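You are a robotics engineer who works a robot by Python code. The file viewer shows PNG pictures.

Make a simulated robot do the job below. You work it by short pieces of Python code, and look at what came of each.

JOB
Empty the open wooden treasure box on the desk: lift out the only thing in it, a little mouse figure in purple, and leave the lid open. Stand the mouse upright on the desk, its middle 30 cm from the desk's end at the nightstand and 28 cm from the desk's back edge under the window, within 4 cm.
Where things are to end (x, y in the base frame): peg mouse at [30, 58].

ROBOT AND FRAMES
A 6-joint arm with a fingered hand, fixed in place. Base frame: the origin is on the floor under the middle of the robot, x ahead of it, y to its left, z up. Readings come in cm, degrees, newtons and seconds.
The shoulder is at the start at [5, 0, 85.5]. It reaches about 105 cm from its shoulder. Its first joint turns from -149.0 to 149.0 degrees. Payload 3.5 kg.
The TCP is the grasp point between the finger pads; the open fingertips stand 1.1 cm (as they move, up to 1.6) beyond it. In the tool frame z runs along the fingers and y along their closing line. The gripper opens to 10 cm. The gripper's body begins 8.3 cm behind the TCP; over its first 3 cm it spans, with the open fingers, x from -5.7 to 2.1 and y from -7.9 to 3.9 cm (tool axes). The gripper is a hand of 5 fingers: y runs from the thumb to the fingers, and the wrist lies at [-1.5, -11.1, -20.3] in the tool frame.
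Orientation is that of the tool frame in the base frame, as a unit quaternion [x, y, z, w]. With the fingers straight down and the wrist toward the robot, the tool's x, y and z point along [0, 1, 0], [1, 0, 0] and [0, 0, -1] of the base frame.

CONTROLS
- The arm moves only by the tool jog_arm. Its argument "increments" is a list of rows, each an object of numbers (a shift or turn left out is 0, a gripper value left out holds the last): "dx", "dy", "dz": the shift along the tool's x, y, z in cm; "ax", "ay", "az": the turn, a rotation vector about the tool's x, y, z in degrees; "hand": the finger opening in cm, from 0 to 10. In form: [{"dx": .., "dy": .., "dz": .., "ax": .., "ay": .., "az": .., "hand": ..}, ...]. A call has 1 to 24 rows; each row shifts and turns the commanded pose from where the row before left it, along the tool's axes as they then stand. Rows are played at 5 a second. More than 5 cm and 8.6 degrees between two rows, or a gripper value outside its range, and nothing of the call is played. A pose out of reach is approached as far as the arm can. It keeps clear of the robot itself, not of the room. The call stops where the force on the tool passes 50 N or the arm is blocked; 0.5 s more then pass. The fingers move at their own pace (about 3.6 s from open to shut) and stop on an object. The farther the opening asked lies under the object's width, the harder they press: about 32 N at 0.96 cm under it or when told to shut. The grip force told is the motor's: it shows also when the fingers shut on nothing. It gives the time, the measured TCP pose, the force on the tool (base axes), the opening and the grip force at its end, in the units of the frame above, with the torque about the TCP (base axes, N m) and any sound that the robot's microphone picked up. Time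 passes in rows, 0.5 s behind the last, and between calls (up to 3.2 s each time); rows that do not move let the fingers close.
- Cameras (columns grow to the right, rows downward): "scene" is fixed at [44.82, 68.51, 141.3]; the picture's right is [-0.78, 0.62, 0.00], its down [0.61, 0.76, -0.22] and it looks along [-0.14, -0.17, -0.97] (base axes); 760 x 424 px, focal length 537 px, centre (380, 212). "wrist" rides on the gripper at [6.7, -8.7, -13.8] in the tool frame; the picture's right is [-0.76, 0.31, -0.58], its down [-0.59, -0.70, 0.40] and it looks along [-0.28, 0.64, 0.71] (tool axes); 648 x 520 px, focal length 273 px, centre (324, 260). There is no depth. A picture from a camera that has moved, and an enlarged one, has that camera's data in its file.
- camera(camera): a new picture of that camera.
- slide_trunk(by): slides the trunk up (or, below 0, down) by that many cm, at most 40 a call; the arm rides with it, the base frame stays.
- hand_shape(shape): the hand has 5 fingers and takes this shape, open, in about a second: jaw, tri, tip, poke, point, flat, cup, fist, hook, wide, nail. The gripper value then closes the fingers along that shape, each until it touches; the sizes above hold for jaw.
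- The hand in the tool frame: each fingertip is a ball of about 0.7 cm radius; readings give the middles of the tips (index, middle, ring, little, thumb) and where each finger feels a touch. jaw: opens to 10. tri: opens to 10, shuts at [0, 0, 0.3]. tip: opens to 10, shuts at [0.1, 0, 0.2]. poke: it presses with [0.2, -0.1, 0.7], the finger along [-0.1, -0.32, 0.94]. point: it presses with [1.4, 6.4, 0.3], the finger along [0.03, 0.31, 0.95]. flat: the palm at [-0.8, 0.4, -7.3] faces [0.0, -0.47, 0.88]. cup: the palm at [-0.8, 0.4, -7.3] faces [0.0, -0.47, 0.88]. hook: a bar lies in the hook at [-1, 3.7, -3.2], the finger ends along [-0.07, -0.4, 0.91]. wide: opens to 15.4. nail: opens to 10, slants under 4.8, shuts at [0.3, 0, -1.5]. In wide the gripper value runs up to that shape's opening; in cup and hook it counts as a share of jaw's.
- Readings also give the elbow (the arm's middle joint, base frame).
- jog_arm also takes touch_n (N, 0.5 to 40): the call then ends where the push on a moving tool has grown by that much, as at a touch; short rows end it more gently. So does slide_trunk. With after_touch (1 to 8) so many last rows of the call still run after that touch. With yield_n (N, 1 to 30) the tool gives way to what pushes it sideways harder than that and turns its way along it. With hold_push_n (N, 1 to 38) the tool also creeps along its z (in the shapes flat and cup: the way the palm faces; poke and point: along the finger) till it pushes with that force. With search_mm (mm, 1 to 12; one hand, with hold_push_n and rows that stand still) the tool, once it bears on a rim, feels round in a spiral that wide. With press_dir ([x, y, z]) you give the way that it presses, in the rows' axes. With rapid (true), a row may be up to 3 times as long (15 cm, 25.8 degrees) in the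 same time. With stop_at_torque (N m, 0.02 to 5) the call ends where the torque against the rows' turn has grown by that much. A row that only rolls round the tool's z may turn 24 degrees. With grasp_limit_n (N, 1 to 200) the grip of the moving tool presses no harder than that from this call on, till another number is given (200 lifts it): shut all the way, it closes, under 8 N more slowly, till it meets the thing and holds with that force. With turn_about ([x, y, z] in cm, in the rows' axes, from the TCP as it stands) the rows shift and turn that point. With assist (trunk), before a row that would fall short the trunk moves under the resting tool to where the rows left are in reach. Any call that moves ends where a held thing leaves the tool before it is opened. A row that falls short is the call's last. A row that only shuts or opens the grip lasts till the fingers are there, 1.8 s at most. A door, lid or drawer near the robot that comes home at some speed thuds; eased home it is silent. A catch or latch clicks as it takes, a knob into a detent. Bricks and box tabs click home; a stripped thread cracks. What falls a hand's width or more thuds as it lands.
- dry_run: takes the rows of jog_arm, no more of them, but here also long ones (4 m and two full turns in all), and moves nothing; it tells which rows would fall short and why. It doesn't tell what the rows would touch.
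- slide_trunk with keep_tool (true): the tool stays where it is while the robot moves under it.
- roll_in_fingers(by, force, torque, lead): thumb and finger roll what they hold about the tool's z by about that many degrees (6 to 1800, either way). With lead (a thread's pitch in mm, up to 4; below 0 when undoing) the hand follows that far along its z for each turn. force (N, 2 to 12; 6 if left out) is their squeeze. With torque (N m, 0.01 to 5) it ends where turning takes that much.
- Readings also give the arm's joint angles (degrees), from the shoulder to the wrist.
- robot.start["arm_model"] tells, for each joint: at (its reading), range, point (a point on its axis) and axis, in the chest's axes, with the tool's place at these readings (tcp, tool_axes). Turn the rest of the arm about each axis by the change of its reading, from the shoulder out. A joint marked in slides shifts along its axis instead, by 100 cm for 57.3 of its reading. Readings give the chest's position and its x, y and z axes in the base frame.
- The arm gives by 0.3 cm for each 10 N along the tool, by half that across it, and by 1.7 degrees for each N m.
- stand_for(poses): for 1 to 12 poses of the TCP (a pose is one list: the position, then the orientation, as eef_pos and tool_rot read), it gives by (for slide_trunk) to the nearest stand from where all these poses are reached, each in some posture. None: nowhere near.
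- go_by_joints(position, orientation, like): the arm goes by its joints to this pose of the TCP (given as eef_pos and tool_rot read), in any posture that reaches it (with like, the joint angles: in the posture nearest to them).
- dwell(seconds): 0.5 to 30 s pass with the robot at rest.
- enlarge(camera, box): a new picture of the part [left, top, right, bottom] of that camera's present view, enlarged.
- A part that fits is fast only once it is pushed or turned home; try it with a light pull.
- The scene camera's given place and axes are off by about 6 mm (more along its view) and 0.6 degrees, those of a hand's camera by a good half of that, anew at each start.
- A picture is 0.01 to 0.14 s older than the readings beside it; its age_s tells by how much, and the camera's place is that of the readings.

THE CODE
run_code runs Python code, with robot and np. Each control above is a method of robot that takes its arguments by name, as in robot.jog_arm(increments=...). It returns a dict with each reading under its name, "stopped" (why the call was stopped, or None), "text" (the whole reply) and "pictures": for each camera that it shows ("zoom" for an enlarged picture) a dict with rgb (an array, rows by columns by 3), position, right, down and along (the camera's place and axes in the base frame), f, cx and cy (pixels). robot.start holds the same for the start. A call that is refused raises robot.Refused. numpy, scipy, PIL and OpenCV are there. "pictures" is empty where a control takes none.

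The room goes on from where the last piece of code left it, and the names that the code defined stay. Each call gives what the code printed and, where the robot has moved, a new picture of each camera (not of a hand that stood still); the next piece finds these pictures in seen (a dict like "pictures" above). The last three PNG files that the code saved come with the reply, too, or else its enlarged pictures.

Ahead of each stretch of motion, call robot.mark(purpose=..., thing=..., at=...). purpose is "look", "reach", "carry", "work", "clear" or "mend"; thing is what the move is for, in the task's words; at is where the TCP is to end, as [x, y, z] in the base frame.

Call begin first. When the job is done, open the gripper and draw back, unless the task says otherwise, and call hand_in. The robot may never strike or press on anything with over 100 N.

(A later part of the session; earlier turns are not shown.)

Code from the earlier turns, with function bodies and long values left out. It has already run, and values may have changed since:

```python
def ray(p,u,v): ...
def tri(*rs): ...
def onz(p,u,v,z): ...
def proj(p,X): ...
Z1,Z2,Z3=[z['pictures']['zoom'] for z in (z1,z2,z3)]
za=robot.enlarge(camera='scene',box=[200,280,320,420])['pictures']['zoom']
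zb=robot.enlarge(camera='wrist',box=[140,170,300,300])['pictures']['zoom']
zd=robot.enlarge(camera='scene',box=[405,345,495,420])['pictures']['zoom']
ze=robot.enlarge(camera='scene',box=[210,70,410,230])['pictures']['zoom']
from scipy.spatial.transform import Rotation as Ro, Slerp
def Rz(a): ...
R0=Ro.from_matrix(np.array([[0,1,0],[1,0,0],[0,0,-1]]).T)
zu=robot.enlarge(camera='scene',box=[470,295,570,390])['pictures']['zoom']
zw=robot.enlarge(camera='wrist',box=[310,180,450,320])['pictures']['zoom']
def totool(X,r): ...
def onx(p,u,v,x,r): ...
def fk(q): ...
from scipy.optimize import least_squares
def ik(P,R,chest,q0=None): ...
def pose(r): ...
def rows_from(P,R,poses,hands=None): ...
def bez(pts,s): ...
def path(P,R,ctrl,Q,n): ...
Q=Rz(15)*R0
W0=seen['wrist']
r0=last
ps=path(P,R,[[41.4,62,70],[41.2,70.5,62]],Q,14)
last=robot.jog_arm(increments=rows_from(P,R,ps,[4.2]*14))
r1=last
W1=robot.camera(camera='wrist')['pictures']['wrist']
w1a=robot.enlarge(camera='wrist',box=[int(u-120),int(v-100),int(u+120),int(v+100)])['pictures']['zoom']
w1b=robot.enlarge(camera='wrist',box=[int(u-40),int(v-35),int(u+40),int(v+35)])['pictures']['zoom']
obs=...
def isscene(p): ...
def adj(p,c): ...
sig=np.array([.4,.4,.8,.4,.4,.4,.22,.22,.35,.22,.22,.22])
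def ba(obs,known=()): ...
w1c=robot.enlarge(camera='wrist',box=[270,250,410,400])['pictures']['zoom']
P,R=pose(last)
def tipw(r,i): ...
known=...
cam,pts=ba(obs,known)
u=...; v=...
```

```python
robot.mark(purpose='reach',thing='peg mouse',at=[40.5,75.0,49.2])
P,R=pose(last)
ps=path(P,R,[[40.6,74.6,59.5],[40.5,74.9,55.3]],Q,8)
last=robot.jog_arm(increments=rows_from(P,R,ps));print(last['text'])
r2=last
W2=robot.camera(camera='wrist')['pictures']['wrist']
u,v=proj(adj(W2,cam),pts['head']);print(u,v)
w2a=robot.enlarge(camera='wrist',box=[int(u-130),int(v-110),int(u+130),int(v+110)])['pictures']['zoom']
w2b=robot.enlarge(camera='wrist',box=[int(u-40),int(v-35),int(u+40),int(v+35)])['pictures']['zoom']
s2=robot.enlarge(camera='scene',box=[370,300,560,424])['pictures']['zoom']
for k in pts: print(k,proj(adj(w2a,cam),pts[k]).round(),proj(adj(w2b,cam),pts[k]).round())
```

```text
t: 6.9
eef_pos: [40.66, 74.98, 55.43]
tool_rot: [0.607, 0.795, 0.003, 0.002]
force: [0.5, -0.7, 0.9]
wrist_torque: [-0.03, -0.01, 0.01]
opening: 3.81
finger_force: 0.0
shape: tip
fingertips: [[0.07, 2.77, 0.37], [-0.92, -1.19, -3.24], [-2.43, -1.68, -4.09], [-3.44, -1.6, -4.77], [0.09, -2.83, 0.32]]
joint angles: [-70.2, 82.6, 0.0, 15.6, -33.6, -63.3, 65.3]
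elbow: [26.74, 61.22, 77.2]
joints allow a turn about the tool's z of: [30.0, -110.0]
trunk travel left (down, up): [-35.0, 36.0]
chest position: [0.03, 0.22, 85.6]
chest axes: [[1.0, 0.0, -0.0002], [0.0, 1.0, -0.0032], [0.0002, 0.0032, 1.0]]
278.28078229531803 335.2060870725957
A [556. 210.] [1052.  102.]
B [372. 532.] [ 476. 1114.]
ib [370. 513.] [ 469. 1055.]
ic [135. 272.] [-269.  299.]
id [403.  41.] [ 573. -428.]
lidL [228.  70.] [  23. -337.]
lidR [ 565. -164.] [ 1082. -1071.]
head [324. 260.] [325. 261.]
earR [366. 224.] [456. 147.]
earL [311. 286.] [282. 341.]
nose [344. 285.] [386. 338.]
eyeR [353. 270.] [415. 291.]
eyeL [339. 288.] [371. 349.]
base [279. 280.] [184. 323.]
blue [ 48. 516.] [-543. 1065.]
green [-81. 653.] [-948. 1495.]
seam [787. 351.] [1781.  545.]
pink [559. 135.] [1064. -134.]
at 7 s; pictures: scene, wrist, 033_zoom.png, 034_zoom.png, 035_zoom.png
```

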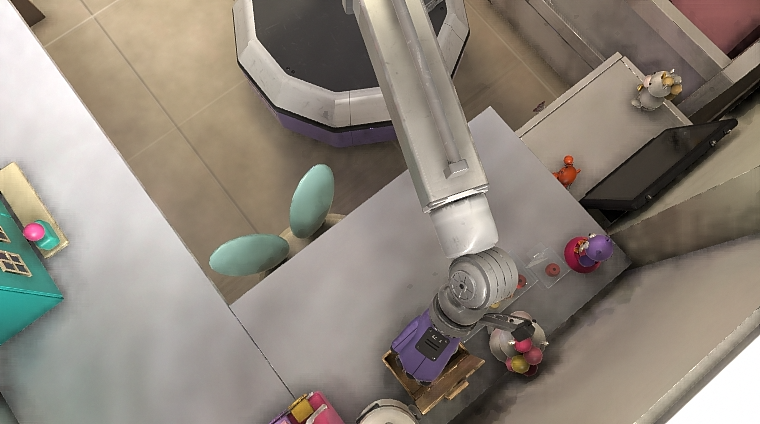

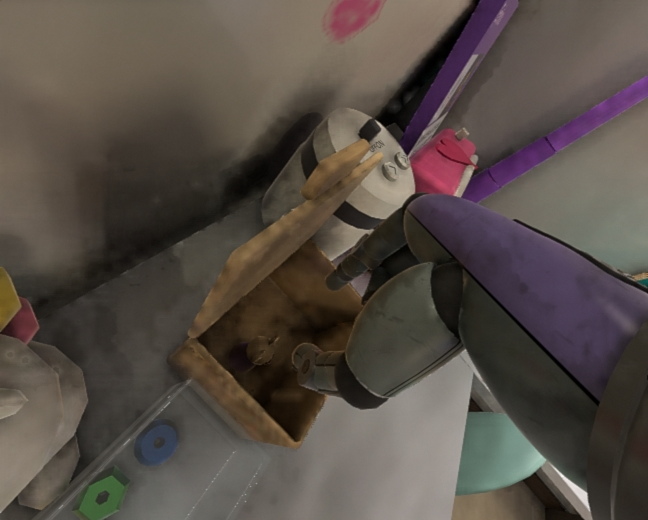

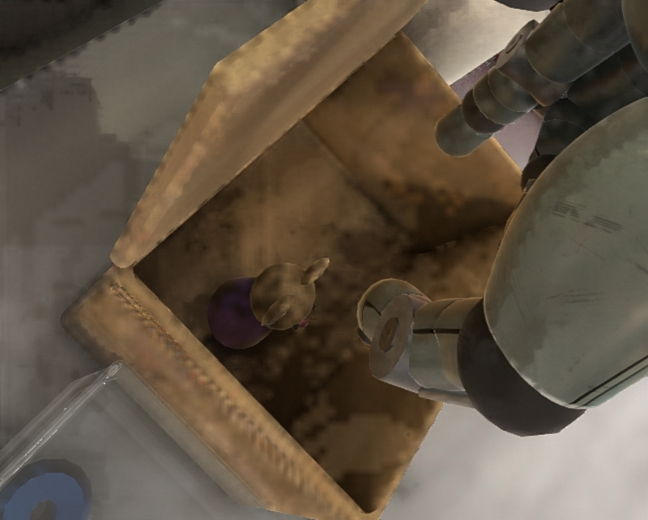

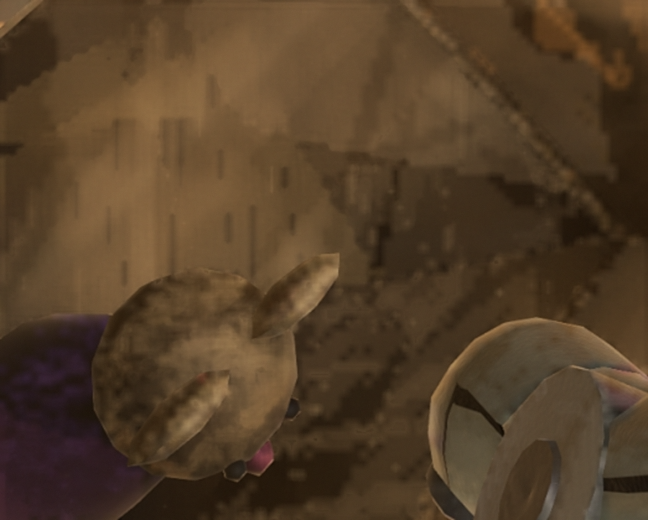

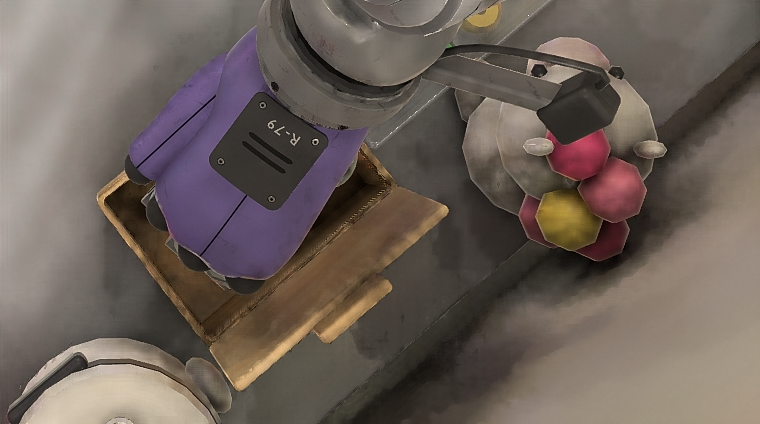

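```python
obs['ib'].append((w2a,371,512));obs['ic'].append((w2a,131,270));obs['id'].append((w2a,400,33));obs['lidL'].append((w2a,218,63));obs['blue'].append((w2a,45,510));obs['green'].append((W2,103,496));obs['lidR'].append((W2,382,153))
obs['floorD']=[(w1a,349,160),(w2a,302,120)]
cam,pts=ba(obs,known)
for k in pts: print(k,pts[k])
now=dict(head=(w2b,195,373),earR=(w2b,338,254),earL=(w2b,130,464),nose=(w2b,260,459),eyeR=(w2b,291,409),eyeL=(w2b,235,470),base=(w2a,243,313))
for k,(p,u,v) in now.items(): print(k,onz(adj(p,cam),u,v,pts[k][2]), 'as static:',tri(ray(adj(p,cam),u,v),ray(adj(obs[k][1][0],cam),*obs[k][1][1:])))
def ang(p,a,b): return np.arccos(ray(p,*a)[1]@ray(p,*b)[1])
print('head ang',ang(w1b,(353,257),(353,417)),ang(w1b,(268,337),(438,337)),ang(w2b,(195,268),(195,479)),ang(w2b,(93,373),(297,373)))
print(np.linalg.norm(adj(w1b,cam)['position']-pts['head']),np.linalg.norm(adj(w2b,cam)['position']-onz(adj(w2b,cam),195,373,pts['head'][2])))
w2c=robot.enlarge(camera='wrist',box=[215,318,295,388])['pictures']['zoom']
w2d=robot.enlarge(camera='wrist',box=[0,250,200,520])['pictures']['zoom']
s2b=robot.enlarge(camera='scene',box=[370,300,500,424])['pictures']['zoom']
```

```text
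cost 24.081875072788627 cam [ 0.36 -0.11 -0.13  0.55 -0.24 -0.21 -0.37  0.08  0.47  0.07 -0.33 -0.21]
A [46.11 70.85 53.22]
B [34.9  70.85 53.04]
ib [35.13 71.13 53.13]
ic [35.19 78.88 52.39]
id [45.87 78.81 53.13]
lidL [34.77 80.15 61.72]
lidR [46.11 80.06 61.74]
head [40.5 75.  49.1]
earR [41.86 75.   50.26]
earL [39.16 75.01 49.98]
nose [40.52 73.93 48.92]
eyeR [40.93 74.11 49.31]
eyeL [40.11 74.09 49.32]
base [40.48 75.03 45.59]
blue [31.42 75.74 47.32]
green [28.4  75.94 47.21]
seam [62.02 47.24 45.19]
pink [58.26 68.62 45.31]
floorD [46.12 78.84 45.1 ]
head [38.71 75.2  49.1 ] as static: (array([40.69, 74.78, 46.29]), [0.78, 0.78])
earR [40.07 75.15 50.26] as static: (array([42.31, 74.73, 47.42]), [0.73, 0.73])
earL [37.35 75.27 49.98] as static: (array([39.2 , 74.81, 47.18]), [0.8, 0.8])
nose [38.68 74.1  48.92] as static: (array([40.47, 73.64, 46.64]), [0.82, 0.82])
eyeR [39.08 74.28 49.31] as static: (array([41.02, 73.79, 46.81]), [0.8, 0.8])
eyeL [38.27 74.32 49.32] as static: (array([40.12, 73.81, 46.8 ]), [0.82, 0.82])
base [38.74 75.14 45.59] as static: (array([40.46, 74.82, 43.02]), [0.78, 0.78])
head ang 0.06996434132340129 0.06991236334910982 0.09178705522571762 0.09104567240194501
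27.970416944590557 21.380391390482433
at 7 s; pictures: 037_zoom.png, 038_zoom.png, 039_zoom.png
```

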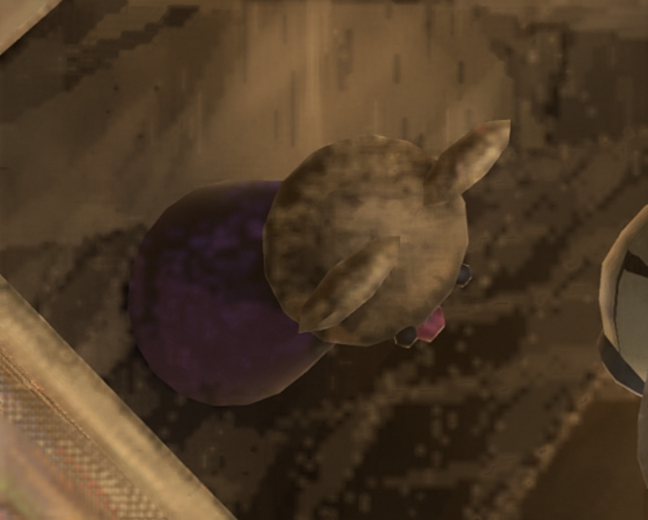

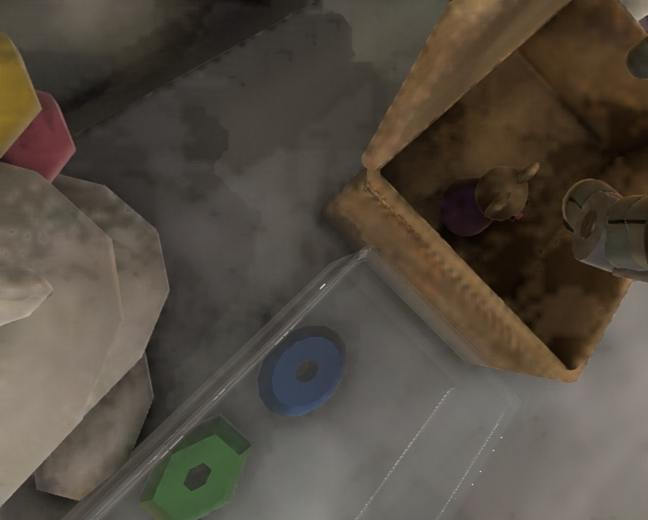

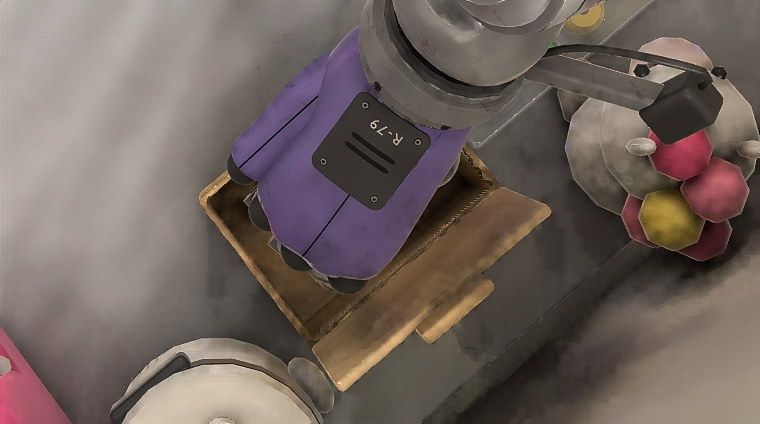

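```python
A=lambda p:adj(p,cam)
X,e=tri(ray(A(W0),292,410),ray(A(ze),427,226));print('thumb IP hub open',totool(X,r0),e)
X,e=tri(ray(A(W0),358,383),ray(A(ze),392,213));print('thumb MCP open',totool(X,r0),e)
X,e=tri(ray(A(zw),266,180),ray(A(ze),252,354));print('idx PIP hub open',totool(X,r0),e)
X,e=tri(ray(A(zw),470,110),ray(A(ze),255,305));print('idx MCP',totool(X,r0),e)
for x in (0.7,1.0,1.3): print('IP hub',onx(A(w1c),204,403,x,r1),'edges',onx(A(w1c),185,467,x,r1),onx(A(w1c),222,345,x,r1))
for x in (-0.3,0,0.3,0.6): print('MCP',onx(A(W1),366,378,x,r1),'outer',onx(A(W1),366,409,x,r1),'CMC',onx(A(W1),462,295,x,r1))
for x in (1.3,1.6): print('idx PIP',onx(A(w2a),516,39,x,r2))
print('unicorn ear',tri(ray(A(w2d),50,288),ray(A(zu),325,214)))
print('yellow ball',tri(ray(A(w2d),-20,110),ray(A(zu),380,308)))
print('pink low ball',tri(ray(A(w2d),30,135),ray(A(zu),357,305)))
for yaw in (15,20,25):
  for tilt in (8,12,16):
    Qg=Rz(yaw)*R0*Ro.from_euler('x',tilt,degrees=True)
    G=np.array([38.7,75.2,49.1])
    print(yaw,tilt,'z',Qg.apply([0,0,1]).round(2),'cam',(G+Qg.apply([6.7,-8.7,-13.8])).round(1),ik(G,Qg,np.array([0,0.2,85.6])))
```

```text
thumb IP hub open [ 0.76 -5.87 -1.77] [0.01, 0.01]
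thumb MCP open [ 0.25 -4.62 -4.9 ] [0.09, 0.09]
idx PIP hub open [ 1.37  4.26 -3.69] [0.02, 0.02]
idx MCP [ 1.11  2.83 -7.69] [0.05, 0.05]
IP hub [ 0.7  -3.97 -1.38] edges [ 0.7  -4.87 -1.52] [ 0.7  -3.08 -1.27]
IP hub [ 1.   -4.2  -1.98] edges [ 1.   -5.05 -2.11] [ 1.   -3.35 -1.87]
IP hub [ 1.3  -4.43 -2.57] edges [ 1.3  -5.23 -2.7 ] [ 1.3  -3.63 -2.47]
MCP [-0.3  -4.36 -4.67] outer [-0.3  -5.51 -5.03] CMC [-0.3  -1.79 -8.7 ]
MCP [ 0.   -4.54 -5.03] outer [ 0.   -5.64 -5.38] CMC [ 0.   -2.08 -8.89]
MCP [ 0.3  -4.72 -5.4 ] outer [ 0.3  -5.77 -5.73] CMC [ 0.3  -2.37 -9.08]
MCP [ 0.6  -4.89 -5.77] outer [ 0.6  -5.9  -6.09] CMC [ 0.6  -2.66 -9.28]
idx PIP [ 1.3   3.12 -3.29]
idx PIP [ 1.6   2.48 -3.84]
unicorn ear (array([29.89, 80.63, 58.43]), [0.05, 0.05])
yellow ball (array([30.28, 84.38, 55.44]), [0.41, 0.41])
pink low ball (array([30.58, 84.  , 54.3 ]), [0.37, 0.37])
15 8 z [-0.13 -0.04 -0.99] cam [30.5 79.9 64. ] [-69.9  78.8  -0.   17.  -26.3 -63.8  63.5]
15 12 z [-0.2  -0.05 -0.98] cam [31.5 80.2 64.4] [-69.   79.3  -0.   17.5 -22.1 -65.8  60.7]
15 16 z [-0.27 -0.07 -0.96] cam [32.6 80.5 64.8] [-68.   79.7   0.   18.  -18.1 -67.9  58.1]
20 8 z [-0.13 -0.05 -0.99] cam [30.1 79.2 64. ] [-69.5  78.8  -0.   16.8 -24.8 -61.5  58.1]
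20 12 z [-0.2  -0.07 -0.98] cam [31.1 79.6 64.4] [-68.6  79.3  -0.   17.3 -20.7 -63.8  55.3]
20 16 z [-0.26 -0.09 -0.96] cam [32.1 79.9 64.8] [-67.8  79.7   0.   17.8 -16.9 -66.3  52.7]
25 8 z [-0.13 -0.06 -0.99] cam [29.8 78.4 64. ] [-69.1  78.7  -0.   16.5 -23.1 -59.3  52.5]
25 12 z [-0.19 -0.09 -0.98] cam [30.8 78.9 64.4] [-68.3  79.2   0.   17.1 -19.2 -62.   49.7]
25 16 z [-0.25 -0.12 -0.96] cam [31.7 79.3 64.8] [-67.5  79.7  -0.   17.7 -15.6 -64.8  47.3]
at 7 s; pictures: none, as the robot has not moved
```

```python
def rot2(p,c,a):
    p=np.array(p,float);c=np.array(c,float);return c+Ro.from_euler('x',a).apply(p-c)
def handmodel(t):
    tm=np.array([.15,-4.6,-5.0]);a=-(2.83-t)/5.2
    tip=rot2([.09,-2.83,.32],tm,a);ip=rot2([.05,-4.05,-1.6],tm,a)
    im=np.array([1.1,2.85,-7.7]);b=(2.77-t)/8.07
    ch={'thumb':[([0,-2.1,-8.9],1.4),([.2,-3.2,-7.2],1.9),(tm,1.15),(ip,.97),(tip,.87)],
    'index':[([.6,-3,-13],1.6),(im,1.2),(rot2([.65,3.0,-3.4],im,b),.92),(rot2([.07,2.77,.37],im,b),.7)],
    'middle':[([-1,3.0,-7.7],1.1),([-1,2.7,-3.6],.92),([-1,.3,-3.0],.75),([-.92,-1.19,-3.24],.7)],
    'ring':[([-3,2.8,-8],1.1),([-2.8,2.1,-4.0],.9),([-2.6,-.3,-3.7],.75),([-2.43,-1.68,-4.09],.7)],
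    'little':[([-4.2,-3,-13],1.6),([-4.7,2.1,-8.7],1.1),([-4.3,1.6,-5.0],.85),([-3.8,-.3,-4.6],.7),([-3.44,-1.6,-4.77],.7)],
    'cam':[([6.9,-9.2,-14.3],2.2),([7.2,-9.9,-15.1],2.2),([1,-7,-16],1.0)]}
    C=[];Rr=[];N=[]
    for n,c in ch.items():
        for j,((p,r),(q,s)) in enumerate(zip(c,c[1:])):
            for u in np.linspace(0,1,7): C.append(np.array(p)*(1-u)+np.array(q)*u);Rr.append(r*(1-u)+s*u);N.append(f'{n}{j+u:.1f}')
    return np.array(C),np.array(Rr),N
def sdbox(X,lo,hi):
    d=np.maximum(np.array(lo)-X,X-np.array(hi));return np.linalg.norm(np.maximum(d,0),axis=1)+np.minimum(d.max(1),0)
rim=53.15
def clear(P,Q,hm):
    C,Rr,N=hm;X=Q.apply(C)+P
    L=Ro.from_euler('x',5,degrees=True).apply(X-[0,79.1,rim])
    D={'left':sdbox(X,[34.8,70.8,45],[35.17,79.2,rim]),'right':sdbox(X,[45.85,70.8,45],[46.2,79.2,rim]),'front':sdbox(X,[34.8,70.8,45],[46.2,71.15,rim]),'back':sdbox(X,[34.8,78.8,45],[46.2,79.2,rim]),'lid':sdbox(L,[34.75,0,0],[46.2,.6,8.7]),'uni':np.linalg.norm(X-[28.5,81.5,55.5],axis=1)-4.5}
    return {k:(round(float((d-Rr).min()),2),N[int((d-Rr).argmin())]) for k,d in D.items()}
H=np.array([38.71,75.2,49.1])
def ori(yaw,tilt,lean): return Rz(yaw)*R0*Ro.from_euler('x',tilt,degrees=True)*Ro.from_euler('y',lean,degrees=True)
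for t in (2.3,):
  hm=handmodel(t)
  for tilt in (0,5,10,15,20,25,30):
    best=[]
    for yaw in range(0,75,5):
        for lean in range(-30,31,3):
            Qg=ori(yaw,tilt,lean);Pg=H-Qg.apply([.08,0,.3]);c=clear(Pg,Qg,hm)
            w=Pg+Qg.apply([-1.5,-11.1,-20.3]);dist=np.linalg.norm(w-[5,0,85.6])
            if dist<80.3: best.append((min(v[0] for v in c.values()),yaw,lean,round(float(dist),1),c))
    best.sort(key=lambda a:-a[0]);print(t,tilt,best[0])
```

```text
2.3 0 (-0.33, 50, 0, 73.1, {'left': (-0.33, 'thumb2.3'), 'right': (2.18, 'little2.0'), 'front': (-0.3, 'thumb2.3'), 'back': (0.16, 'index1.8'), 'lid': (0.2, 'index1.0'), 'uni': (5.48, 'cam0.0')})
2.3 5 (0.01, 45, 6, 74.0, {'left': (0.03, 'thumb2.5'), 'right': (1.47, 'little2.0'), 'front': (0.01, 'thumb2.3'), 'back': (0.29, 'index1.8'), 'lid': (0.39, 'index1.0'), 'uni': (5.89, 'cam0.0')})
2.3 10 (0.08, 40, 6, 75.5, {'left': (0.08, 'thumb2.5'), 'right': (1.26, 'little1.8'), 'front': (0.24, 'little3.8'), 'back': (0.24, 'index1.7'), 'lid': (0.15, 'index1.0'), 'uni': (5.49, 'cam0.0')})
2.3 15 (0.04, 35, 6, 77.1, {'left': (0.17, 'thumb2.7'), 'right': (1.03, 'little1.8'), 'front': (0.28, 'little3.5'), 'back': (0.15, 'index1.7'), 'lid': (0.04, 'index1.0'), 'uni': (5.45, 'cam0.0')})
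2.3 20 (0.08, 25, 3, 79.2, {'left': (0.08, 'thumb3.0'), 'right': (0.96, 'ring0.5'), 'front': (0.28, 'little3.0'), 'back': (0.24, 'index1.5'), 'lid': (0.08, 'index1.0'), 'uni': (5.19, 'cam0.0')})
2.3 25 (0.08, 25, 6, 80.0, {'left': (0.38, 'thumb3.0'), 'right': (0.23, 'ring0.3'), 'front': (0.08, 'little3.0'), 'back': (0.26, 'index1.5'), 'lid': (0.18, 'index1.0'), 'uni': (5.78, 'thumb2.3')})
2.3 30 (-0.57, 25, 12, 80.2, {'left': (0.72, 'thumb3.0'), 'right': (-0.57, 'ring0.3'), 'front': (-0.35, 'little3.7'), 'back': (0.55, 'index1.3'), 'lid': (0.68, 'index1.0'), 'uni': (6.21, 'thumb2.8')})
at 7 s; pictures: none, as the robot has not moved
```

```python
def tray(p,u,v,r):
    o,d=ray(A(p),u,v);P,R=pose(r);return R.inv().apply(o-P),R.inv().apply(d)
M={}
for n,a,b in (('index',(253,302),(350,271)),('middle',(216,273),(301,250)),('ring',(197,231),(270,212)),('little',(189,187),(245,167))):
    M[n],e=tri(tray(ze,*a,r0),tray(s2b,*b,r2));print(n,M[n],e)
op=robot.start['fingertips']
for i,n in enumerate(M): print(n,np.linalg.norm(np.array(op[i])-M[n]).round(2),np.linalg.norm(np.array(last['fingertips'][i])-M[n]).round(2))
from PIL import Image
def bright(p,name,g=0.6): Image.fromarray((255*(p['rgb']/255.)**g).astype('uint8')).save(name)
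h1=robot.enlarge(camera='wrist',box=[275,310,415,425])['pictures']['zoom']
h2=robot.enlarge(camera='wrist',box=[310,190,450,320])['pictures']['zoom']
h3=robot.enlarge(camera='scene',box=[380,325,460,395])['pictures']['zoom']
bright(h1,'h1.png');bright(h2,'h2.png');bright(h3,'h3.png')
```

```text
index [ 1.    2.73 -7.97] [0.09, 0.09]
middle [-1.07  3.23 -7.86] [0.07, 0.07]
ring [-2.98  2.77 -8.19] [0.08, 0.08]
little [-4.85  1.92 -8.16] [0.06, 0.06]
index 8.38 8.39
middle 8.6 6.4
ring 8.69 6.08
little 6.95 5.09
at 7 s; pictures: h1.png, h2.png, h3.png
```

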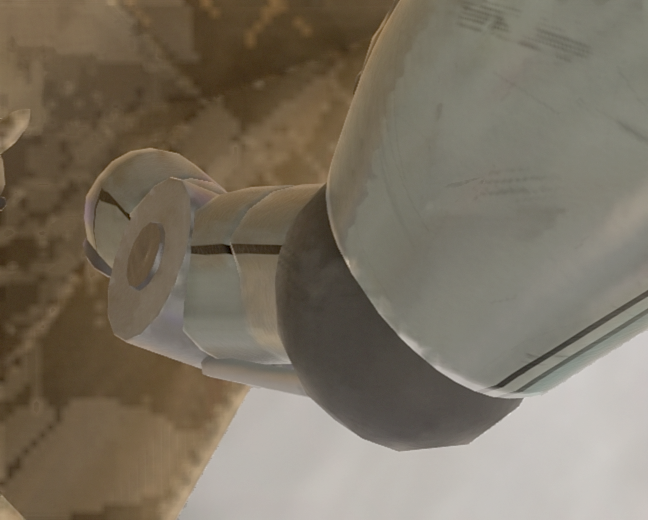

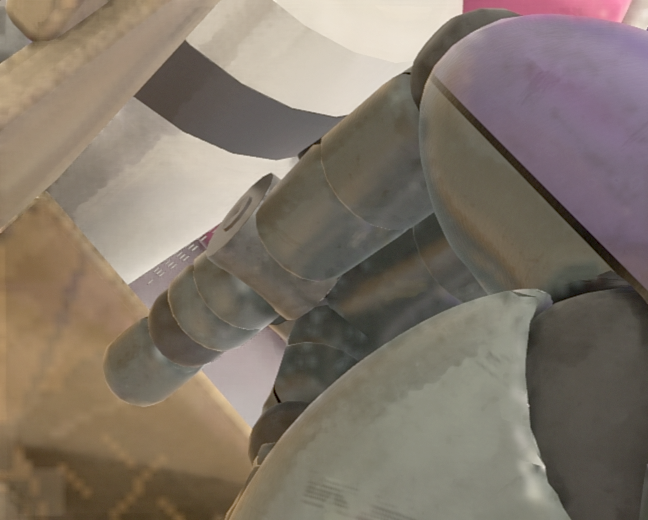

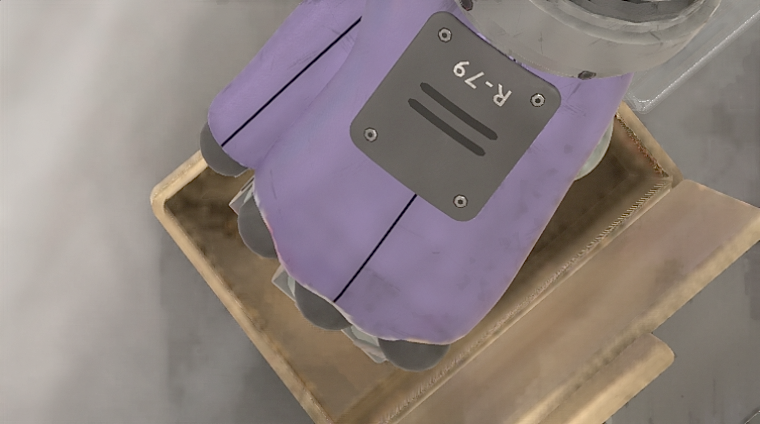

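```python
def handmodel(t):
    tm=np.array([.15,-4.6,-5.0]);a=-(2.83-t)/5.2
    tip=rot2([.09,-2.83,.32],tm,a);ip=rot2([.05,-4.05,-1.6],tm,a)
    im=np.array([1.0,2.75,-7.9]);b=(2.77-t)/8.27
    ch={'thumb':[([0,-2.1,-8.9],1.4),([.2,-3.2,-7.2],1.9),(tm,1.15),(tm*.75+ip*.25,.97),(ip,.93),(tip,.83)],
    'index':[([.6,-3,-13],1.6),(im,1.15),(rot2([.6,2.9,-3.5],im,b),.9),(rot2([.07,2.77,.37],im,b),.7)],
    'middle':[([-1.07,3.1,-7.8],1.05),([-1,2.7,-3.5],.9),([-1,.3,-3.0],.75),([-.92,-1.19,-3.24],.7)],
    'ring':[([-3,2.75,-8.1],1.05),([-2.8,2.1,-3.9],.87),([-2.6,-.3,-3.7],.75),([-2.43,-1.68,-4.09],.7)],
    'little':[([-4.2,-3,-13],1.6),([-4.8,1.9,-8.2],1.0),([-4.3,1.3,-4.7],.8),([-3.8,-.4,-4.5],.68),([-3.44,-1.6,-4.77],.65)],
    'cam':[([6.9,-9.2,-14.3],2.2),([7.2,-9.9,-15.1],2.2),([1,-7,-16],1.0)]}
    C=[];Rr=[];N=[]
    for n,c in ch.items():
        for j,((p,r),(q,s)) in enumerate(zip(c,c[1:])):
            for u in np.linspace(0,1,7): C.append(np.array(p)*(1-u)+np.array(q)*u);Rr.append(r*(1-u)+s*u);N.append(f'{n}{j+u:.1f}')
    return np.array(C),np.array(Rr),N
from scipy.optimize import minimize
ho,hc=handmodel(2.25),handmodel(1.75)
def cl(x,up=0.1):
    Qg=ori(*x)
    Po=H+[0,0,up]-Qg.apply([.08,-0.1,.38]);Pc=H+[0,0,up]-Qg.apply([.08,0.06,.38])
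    return clear(Po,Qg,ho),clear(Pc,Qg,hc)
for tilt in (5,8,11,14,17,20):
    f=lambda y:-min(min(v[0]-(0.2 if k=='lid' else 0) for k,v in c.items()) for c in cl([y[0],tilt,y[1]]))
    b=min(((f([a,l]),a,l) for a in range(20,60,2) for l in range(-4,16,1)))
    print(tilt,b);[print('   ',c) for c in cl([b[1],tilt,b[2]])]
```

```text
5 (-0.2, 46, 5)
    {'left': (0.24, 'thumb3.3'), 'right': (1.68, 'little1.8'), 'front': (0.23, 'thumb3.3'), 'back': (0.35, 'index1.8'), 'lid': (0.4, 'index1.0'), 'uni': (5.89, 'cam0.0')}
    {'left': (0.25, 'thumb3.3'), 'right': (1.78, 'little1.8'), 'front': (0.23, 'thumb3.3'), 'back': (0.62, 'index1.8'), 'lid': (0.52, 'index1.0'), 'uni': (5.96, 'thumb1.0')}
8 (-0.23, 42, 7)
    {'left': (0.31, 'thumb3.5'), 'right': (1.43, 'little1.8'), 'front': (0.29, 'little3.5'), 'back': (0.42, 'index1.8'), 'lid': (0.49, 'index1.0'), 'uni': (5.92, 'cam0.0')}
    {'left': (0.33, 'thumb3.3'), 'right': (1.54, 'little1.8'), 'front': (0.23, 'little3.3'), 'back': (0.68, 'index1.8'), 'lid': (0.6, 'index1.0'), 'uni': (5.99, 'cam0.0')}
11 (-0.2, 38, 7)
    {'left': (0.29, 'thumb3.5'), 'right': (1.35, 'little1.7'), 'front': (0.26, 'little3.3'), 'back': (0.44, 'index1.8'), 'lid': (0.44, 'index1.0'), 'uni': (5.71, 'cam0.0')}
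    {'left': (0.34, 'thumb3.5'), 'right': (1.47, 'little1.7'), 'front': (0.2, 'little3.2'), 'back': (0.68, 'index1.8'), 'lid': (0.54, 'index1.0'), 'uni': (5.76, 'cam0.0')}
14 (-0.15, 32, 6)
    {'left': (0.22, 'thumb3.7'), 'right': (1.34, 'ring0.5'), 'front': (0.2, 'little3.0'), 'back': (0.55, 'index1.7'), 'lid': (0.47, 'index1.0'), 'uni': (5.39, 'cam0.0')}
    {'left': (0.29, 'thumb3.5'), 'right': (1.47, 'ring0.5'), 'front': (0.15, 'little3.0'), 'back': (0.75, 'index1.7'), 'lid': (0.56, 'index1.0'), 'uni': (5.42, 'cam0.0')}
17 (-0.16, 28, 5)
    {'left': (0.22, 'thumb4.0'), 'right': (1.15, 'ring0.5'), 'front': (0.2, 'little2.8'), 'back': (0.52, 'index1.7'), 'lid': (0.43, 'index1.0'), 'uni': (5.38, 'cam0.0')}
    {'left': (0.33, 'thumb3.7'), 'right': (1.29, 'ring0.5'), 'front': (0.16, 'little2.7'), 'back': (0.7, 'index1.7'), 'lid': (0.5, 'index1.0'), 'uni': (5.4, 'cam0.0')}
20 (-0.13, 22, 2)
    {'left': (0.19, 'thumb4.0'), 'right': (1.1, 'ring0.5'), 'front': (0.17, 'little2.0'), 'back': (0.53, 'index1.7'), 'lid': (0.34, 'index1.0'), 'uni': (5.21, 'cam0.0')}
    {'left': (0.33, 'thumb3.7'), 'right': (1.25, 'ring0.5'), 'front': (0.13, 'little2.0'), 'back': (0.66, 'index1.7'), 'lid': (0.41, 'index1.0'), 'uni': (5.15, 'thumb2.0')}
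at 7 s; pictures: none, as the robot has not moved
```

```python
Qg=ori(42,8,6.5)
Pg=H+[0,0,.1]-Qg.apply([.08,-0.1,.38]);print(Pg)
P,R=pose(last)
Pa=Pg+[0,0,3.4]
ps=path(P,R,[[Pa[0]+.2,Pa[1],55.0],Pa],Qg,8)
for i,(p,q) in enumerate(ps): c=clear(p,q,handmodel(2.8 if i<4 else 2.25));print(p.round(1),min((v,k) for k,v in c.items()))
rows=rows_from(P,R,ps,[3.1]*8)
d=robot.dry_run(increments=rows+rows_from(Pa,Qg,[(Pg,Qg)]));print(d['text'])
assert 'every row is in reach' in d['text']
robot.mark(purpose='reach',thing='peg mouse',at=[float(v) for v in Pg])
last=robot.jog_arm(increments=rows,touch_n=3);print(last['text'])
r3=last
W3=robot.camera(camera='wrist')['pictures']['wrist']
w3a=robot.enlarge(camera='wrist',box=[170,220,430,460])['pictures']['zoom']
w3b=robot.enlarge(camera='wrist',box=[255,275,375,395])['pictures']['zoom']
s3=robot.enlarge(camera='scene',box=[370,300,500,424])['pictures']['zoom']
bright(w3a,'a.png');bright(w3b,'b.png');bright(s3,'c.png')
for k in ('ib','ic','id','lidL','floorD'): print(k,proj(A(w3a),pts[k]).round())
print('head',proj(A(w3b),H).round(),'tips',proj(A(w3b),tipw(last,0)).round(),proj(A(w3b),tipw(last,4)).round())
```

```text
[38.90367425 75.20954107 49.55099751]
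[40.5 75.  55.4] ((2.18, 'index1.3'), 'lid')
[40.2 75.  55.3] ((2.0, 'index1.2'), 'lid')
[39.8 75.1 55. ] ((1.75, 'index1.2'), 'lid')
[39.4 75.2 54.6] ((1.38, 'thumb5.0'), 'left')
[39.2 75.2 54.1] ((1.2, 'index1.0'), 'lid')
[39.  75.2 53.6] ((0.96, 'index1.0'), 'lid')
[38.9 75.2 53.1] ((0.8, 'index1.0'), 'lid')
[38.9 75.2 53. ] ((0.73, 'index1.0'), 'lid')
every row is in reach
fingertips at the last pose, as now bent (base frame): [[40.8, 76.9, 48.6], [39.2, 73.7, 52.6], [39.9, 72.2, 53.4], [40.8, 71.5, 53.9], [36.7, 73.2, 49.5]]
t: 9.0
eef_pos: [38.92, 75.1, 52.8]
tool_rot: [0.41, 0.908, -0.042, -0.083]
force: [0.2, -0.6, 0.2]
wrist_torque: [-0.01, 0.0, -0.03]
opening: 2.81
finger_force: 0.1
shape: tip
fingertips: [[0.06, 2.13, 0.42], [-0.97, -1.11, -3.25], [-2.43, -1.68, -4.09], [-3.36, -1.49, -4.85], [-0.02, -2.32, 0.18]]
joint angles: [-65.4, 81.4, 0.0, 14.9, -7.5, -52.7, 29.3]
elbow: [31.3, 57.29, 76.02]
joints allow a turn about the tool's z of: [50.0, -80.0]
trunk travel left (down, up): [-35.0, 36.0]
chest position: [0.04, 0.21, 85.6]
chest axes: [[1.0, 0.0, -0.0003], [0.0, 1.0, -0.0031], [0.0003, 0.0031, 1.0]]
ib [320. 411.]
ic [216. 112.]
id [515.  39.]
lidL [ 298. -180.]
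floorD [411. 110.]
head [273. 205.] tips [407.  55.] [323. 314.]
at 9 s; pictures: scene, wrist, a.png, b.png, c.png
```

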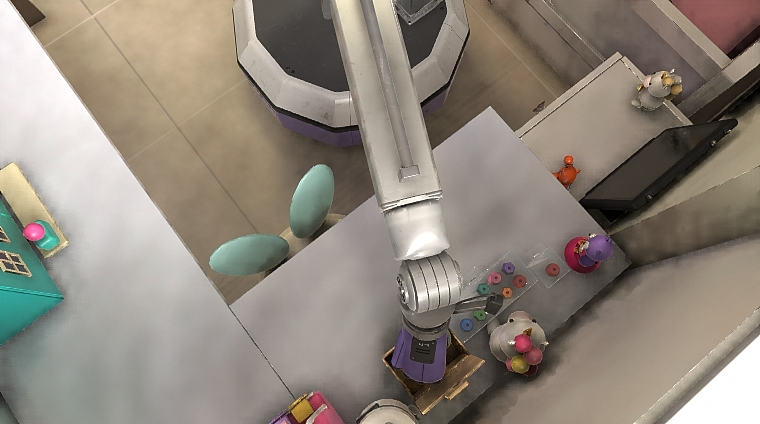

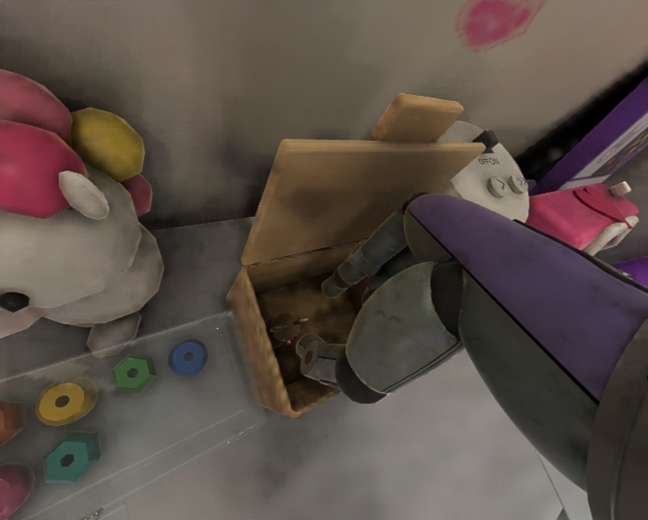

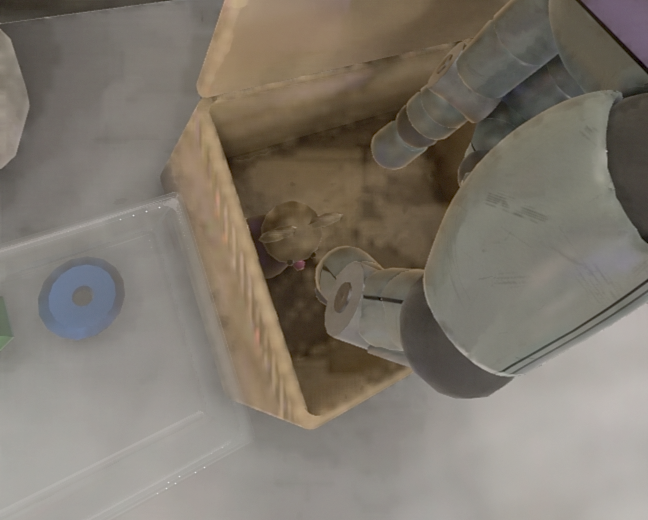

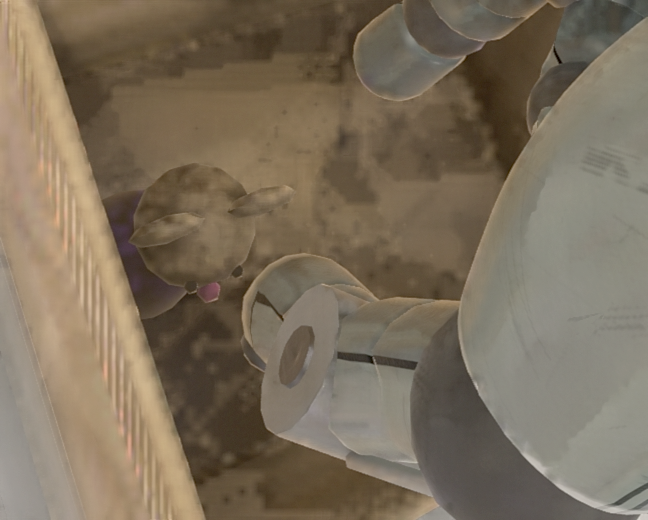

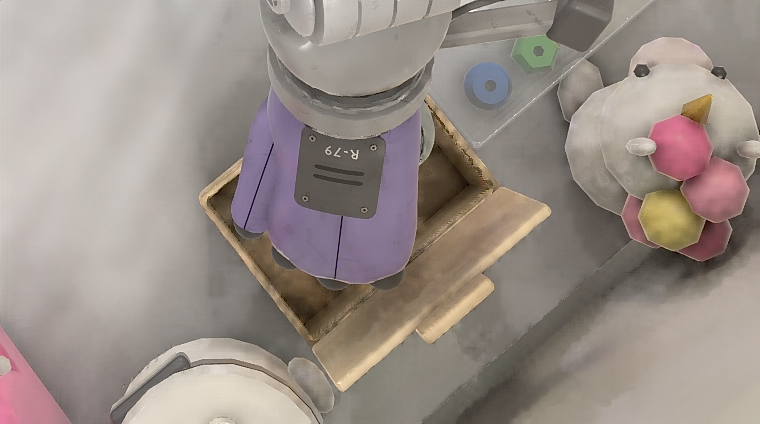

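```python
w3c=robot.enlarge(camera='wrist',box=[250,295,320,360])['pictures']['zoom'];bright(w3c,'a.png')
now3=dict(head=(w3b,195,224),earR=(w3b,296,193),earL=(w3b,130,241),nose=(w3b,209,292),eyeR=(w3b,236,272),eyeL=(w3b,191,287))
for k,(p,u,v) in now3.items():
    print(k,onz(A(p),u,v,pts[k][2]),'static 2-3',tri(ray(A(p),u,v),ray(A(now[k][0]),*now[k][1:])),'static 1-3',tri(ray(A(p),u,v),ray(A(obs[k][1][0]),*obs[k][1][1:])))
a3=(ang(w3b,(195,164),(195,285))+ang(w3b,(134,224),(255,224)))/2
o,d=ray(A(w3b),195,224);print('by size',o+d*1.955/a3, o,d)
print(W1['position'],W2['position'],W3['position'])
print([ (p['age_s']) for p in (W1,W2,W3,w3c)])
print('head now',proj(w3c,ray(w3b,195,224)[0]+20*ray(w3b,195,224)[1]))
```

```text
head [37.33 75.34 49.1 ] static 2-3 (array([37.41, 75.43, 50.64]), [0.62, 0.62]) static 1-3 (array([42.35, 75.39, 39.45]), [1.5, 1.5])
earR [38.65 75.21 50.26] static 2-3 (array([38.84, 75.31, 51.31]), [0.62, 0.62]) static 1-3 (array([65.98, 76.34, -8.02]), [0.92, 0.92])
earL [35.97 75.4  49.98] static 2-3 (array([36.15, 75.49, 51.5 ]), [0.63, 0.63]) static 1-3 (array([24.97, 74.1 , 90.99]), [1.37, 1.37])
nose [37.25 74.27 48.92] static 2-3 (array([37.32, 74.44, 50.6 ]), [0.64, 0.64]) static 1-3 (array([36.62, 74.24, 55.33]), [1.55, 1.55])
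eyeR [37.64 74.41 49.31] static 2-3 (array([37.75, 74.57, 50.79]), [0.64, 0.64]) static 1-3 (array([ 81.16,  72.17, -61.89]), [1.34, 1.34])
eyeL [36.86 74.45 49.32] static 2-3 (array([37.01, 74.61, 50.81]), [0.64, 0.64]) static 1-3 (array([ 15.94,  75.42, 115.63]), [1.48, 1.48])
by size [37.48656537 75.36032326 48.653732  ] [30.632212   74.64763375 67.70366293] [ 0.33835152  0.0351805  -0.94036194]
[31.08 74.56 76.05] [30.54 79.03 69.08] [30.71 74.49 68.28]
[0.025, 0.03, 0.019, 0.019]
head now [325.91295222 253.30771201]
at 9 s; pictures: a.png
```

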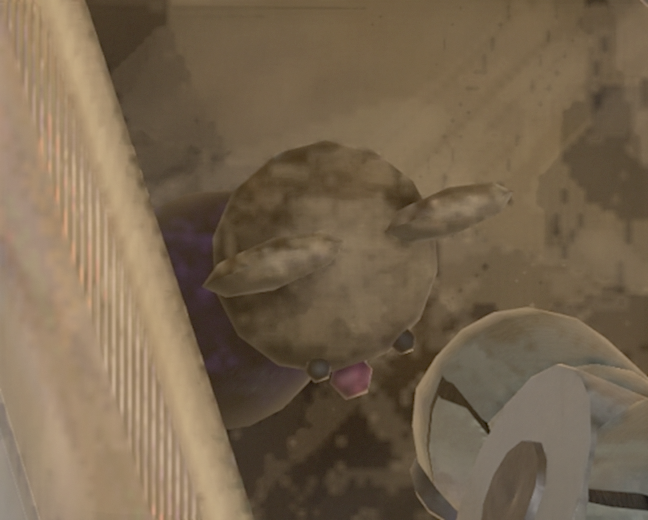

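```python
last=robot.dwell(seconds=1.0);print(last['text'])
w3d=robot.enlarge(camera='wrist',box=[250,295,320,360])['pictures']['zoom'];bright(w3d,'a.png')
w3e=robot.enlarge(camera='wrist',box=[215,240,295,320])['pictures']['zoom'];bright(w3e,'b.png')
w3f=robot.enlarge(camera='wrist',box=[250,355,350,435])['pictures']['zoom'];bright(w3f,'c.png')
H=np.array([37.36,75.35,49.05])
ho,hc=handmodel(2.1),handmodel(1.75)
def cl(x,up=0.2):
    Qg=ori(*x)
    Po=H+[0,0,up]-Qg.apply([.08,0.0,.38]);Pc=H+[0,0,up]-Qg.apply([.08,0.06,.38])
    return clear(Po,Qg,ho),clear(Pc,Qg,hc)
for yaw in range(20,130,10):
    f=lambda y:-min(v[0] for k,v in cl([yaw,y[0],y[1]])[0].items())
    b=min(((f([a,l]),a,l) for a in range(-10,40,2) for l in range(-10,50,3)))
    print(yaw,b,cl([yaw,b[1],b[2]])[0])
```

```text
t: 10.0
eef_pos: [38.94, 75.1, 52.8]
tool_rot: [0.41, 0.908, -0.042, -0.083]
force: [0.5, -0.6, -0.1]
mean force: [0.04, -0.13, 0.05]
wrist_torque: [0.02, 0.01, -0.05]
opening: 2.81
finger_force: 0.0
shape: tip
fingertips: [[0.06, 2.13, 0.42], [-0.97, -1.11, -3.25], [-2.43, -1.68, -4.09], [-3.36, -1.49, -4.85], [-0.02, -2.32, 0.18]]
joint angles: [-65.4, 81.4, 0.0, 14.9, -7.5, -52.7, 29.3]
elbow: [31.3, 57.29, 76.02]
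trunk travel left (down, up): [-35.0, 36.0]
chest position: [0.04, 0.21, 85.6]
chest axes: [[1.0, 0.0, -0.0003], [0.0, 1.0, -0.0031], [0.0003, 0.0031, 1.0]]
20 (0.11, 38, 5) {'left': (-0.11, 'thumb4.0'), 'right': (-0.1, 'ring0.0'), 'front': (0.2, 'little1.7'), 'back': (-0.08, 'index1.2'), 'lid': (0.0, 'index1.0'), 'uni': (5.01, 'thumb3.8')}
30 (0.15, 34, 11) {'left': (-0.1, 'thumb4.0'), 'right': (0.02, 'ring0.0'), 'front': (0.34, 'little3.5'), 'back': (-0.14, 'index1.3'), 'lid': (-0.15, 'index1.0'), 'uni': (5.43, 'thumb3.8')}
40 (0.08, 28, 17) {'left': (-0.03, 'thumb4.0'), 'right': (-0.01, 'little1.2'), 'front': (0.14, 'little4.0'), 'back': (-0.04, 'index1.5'), 'lid': (-0.08, 'index1.0'), 'uni': (5.98, 'thumb4.0')}
50 (-0.0, 20, 20) {'left': (0.1, 'thumb4.0'), 'right': (0.17, 'little1.3'), 'front': (0.1, 'little4.0'), 'back': (0.0, 'index1.7'), 'lid': (0.0, 'index1.0'), 'uni': (6.6, 'thumb4.2')}
60 (0.08, 14, 23) {'left': (0.49, 'thumb4.0'), 'right': (0.02, 'little1.3'), 'front': (-0.08, 'thumb3.5'), 'back': (0.04, 'index1.8'), 'lid': (0.08, 'index1.0'), 'uni': (7.06, 'index2.2')}
70 (0.33, 8, 14) {'left': (0.65, 'thumb4.0'), 'right': (1.43, 'little1.5'), 'front': (-0.33, 'thumb3.3'), 'back': (-0.23, 'index1.8'), 'lid': (-0.32, 'index1.0'), 'uni': (5.7, 'index1.7')}
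80 (0.48, 6, 11) {'left': (1.06, 'thumb5.0'), 'right': (1.96, 'little1.7'), 'front': (-0.47, 'thumb3.3'), 'back': (-0.3, 'index2.0'), 'lid': (-0.48, 'index1.0'), 'uni': (4.81, 'index1.5')}
90 (0.61, 4, -10) {'left': (-0.06, 'index1.8'), 'right': (4.56, 'little2.0'), 'front': (-0.58, 'thumb3.3'), 'back': (-0.42, 'middle1.0'), 'lid': (-0.61, 'middle0.0'), 'uni': (1.63, 'index1.0')}
100 (0.59, 4, -7) {'left': (-0.24, 'index1.8'), 'right': (4.55, 'little2.0'), 'front': (-0.59, 'thumb3.3'), 'back': (-0.48, 'middle1.0'), 'lid': (-0.58, 'middle0.0'), 'uni': (1.7, 'index1.0')}
110 (0.61, 2, -4) {'left': (-0.37, 'index2.0'), 'right': (4.57, 'little3.0'), 'front': (-0.57, 'thumb3.3'), 'back': (-0.39, 'middle1.0'), 'lid': (-0.61, 'ring0.0'), 'uni': (2.04, 'index1.0')}
120 (0.58, -2, -1) {'left': (-0.42, 'index2.0'), 'right': (4.15, 'little4.0'), 'front': (-0.58, 'thumb3.2'), 'back': (-0.25, 'ring1.0'), 'lid': (-0.58, 'little1.0'), 'uni': (2.65, 'index1.3')}
at 10 s; pictures: scene, wrist, a.png, b.png, c.png
```

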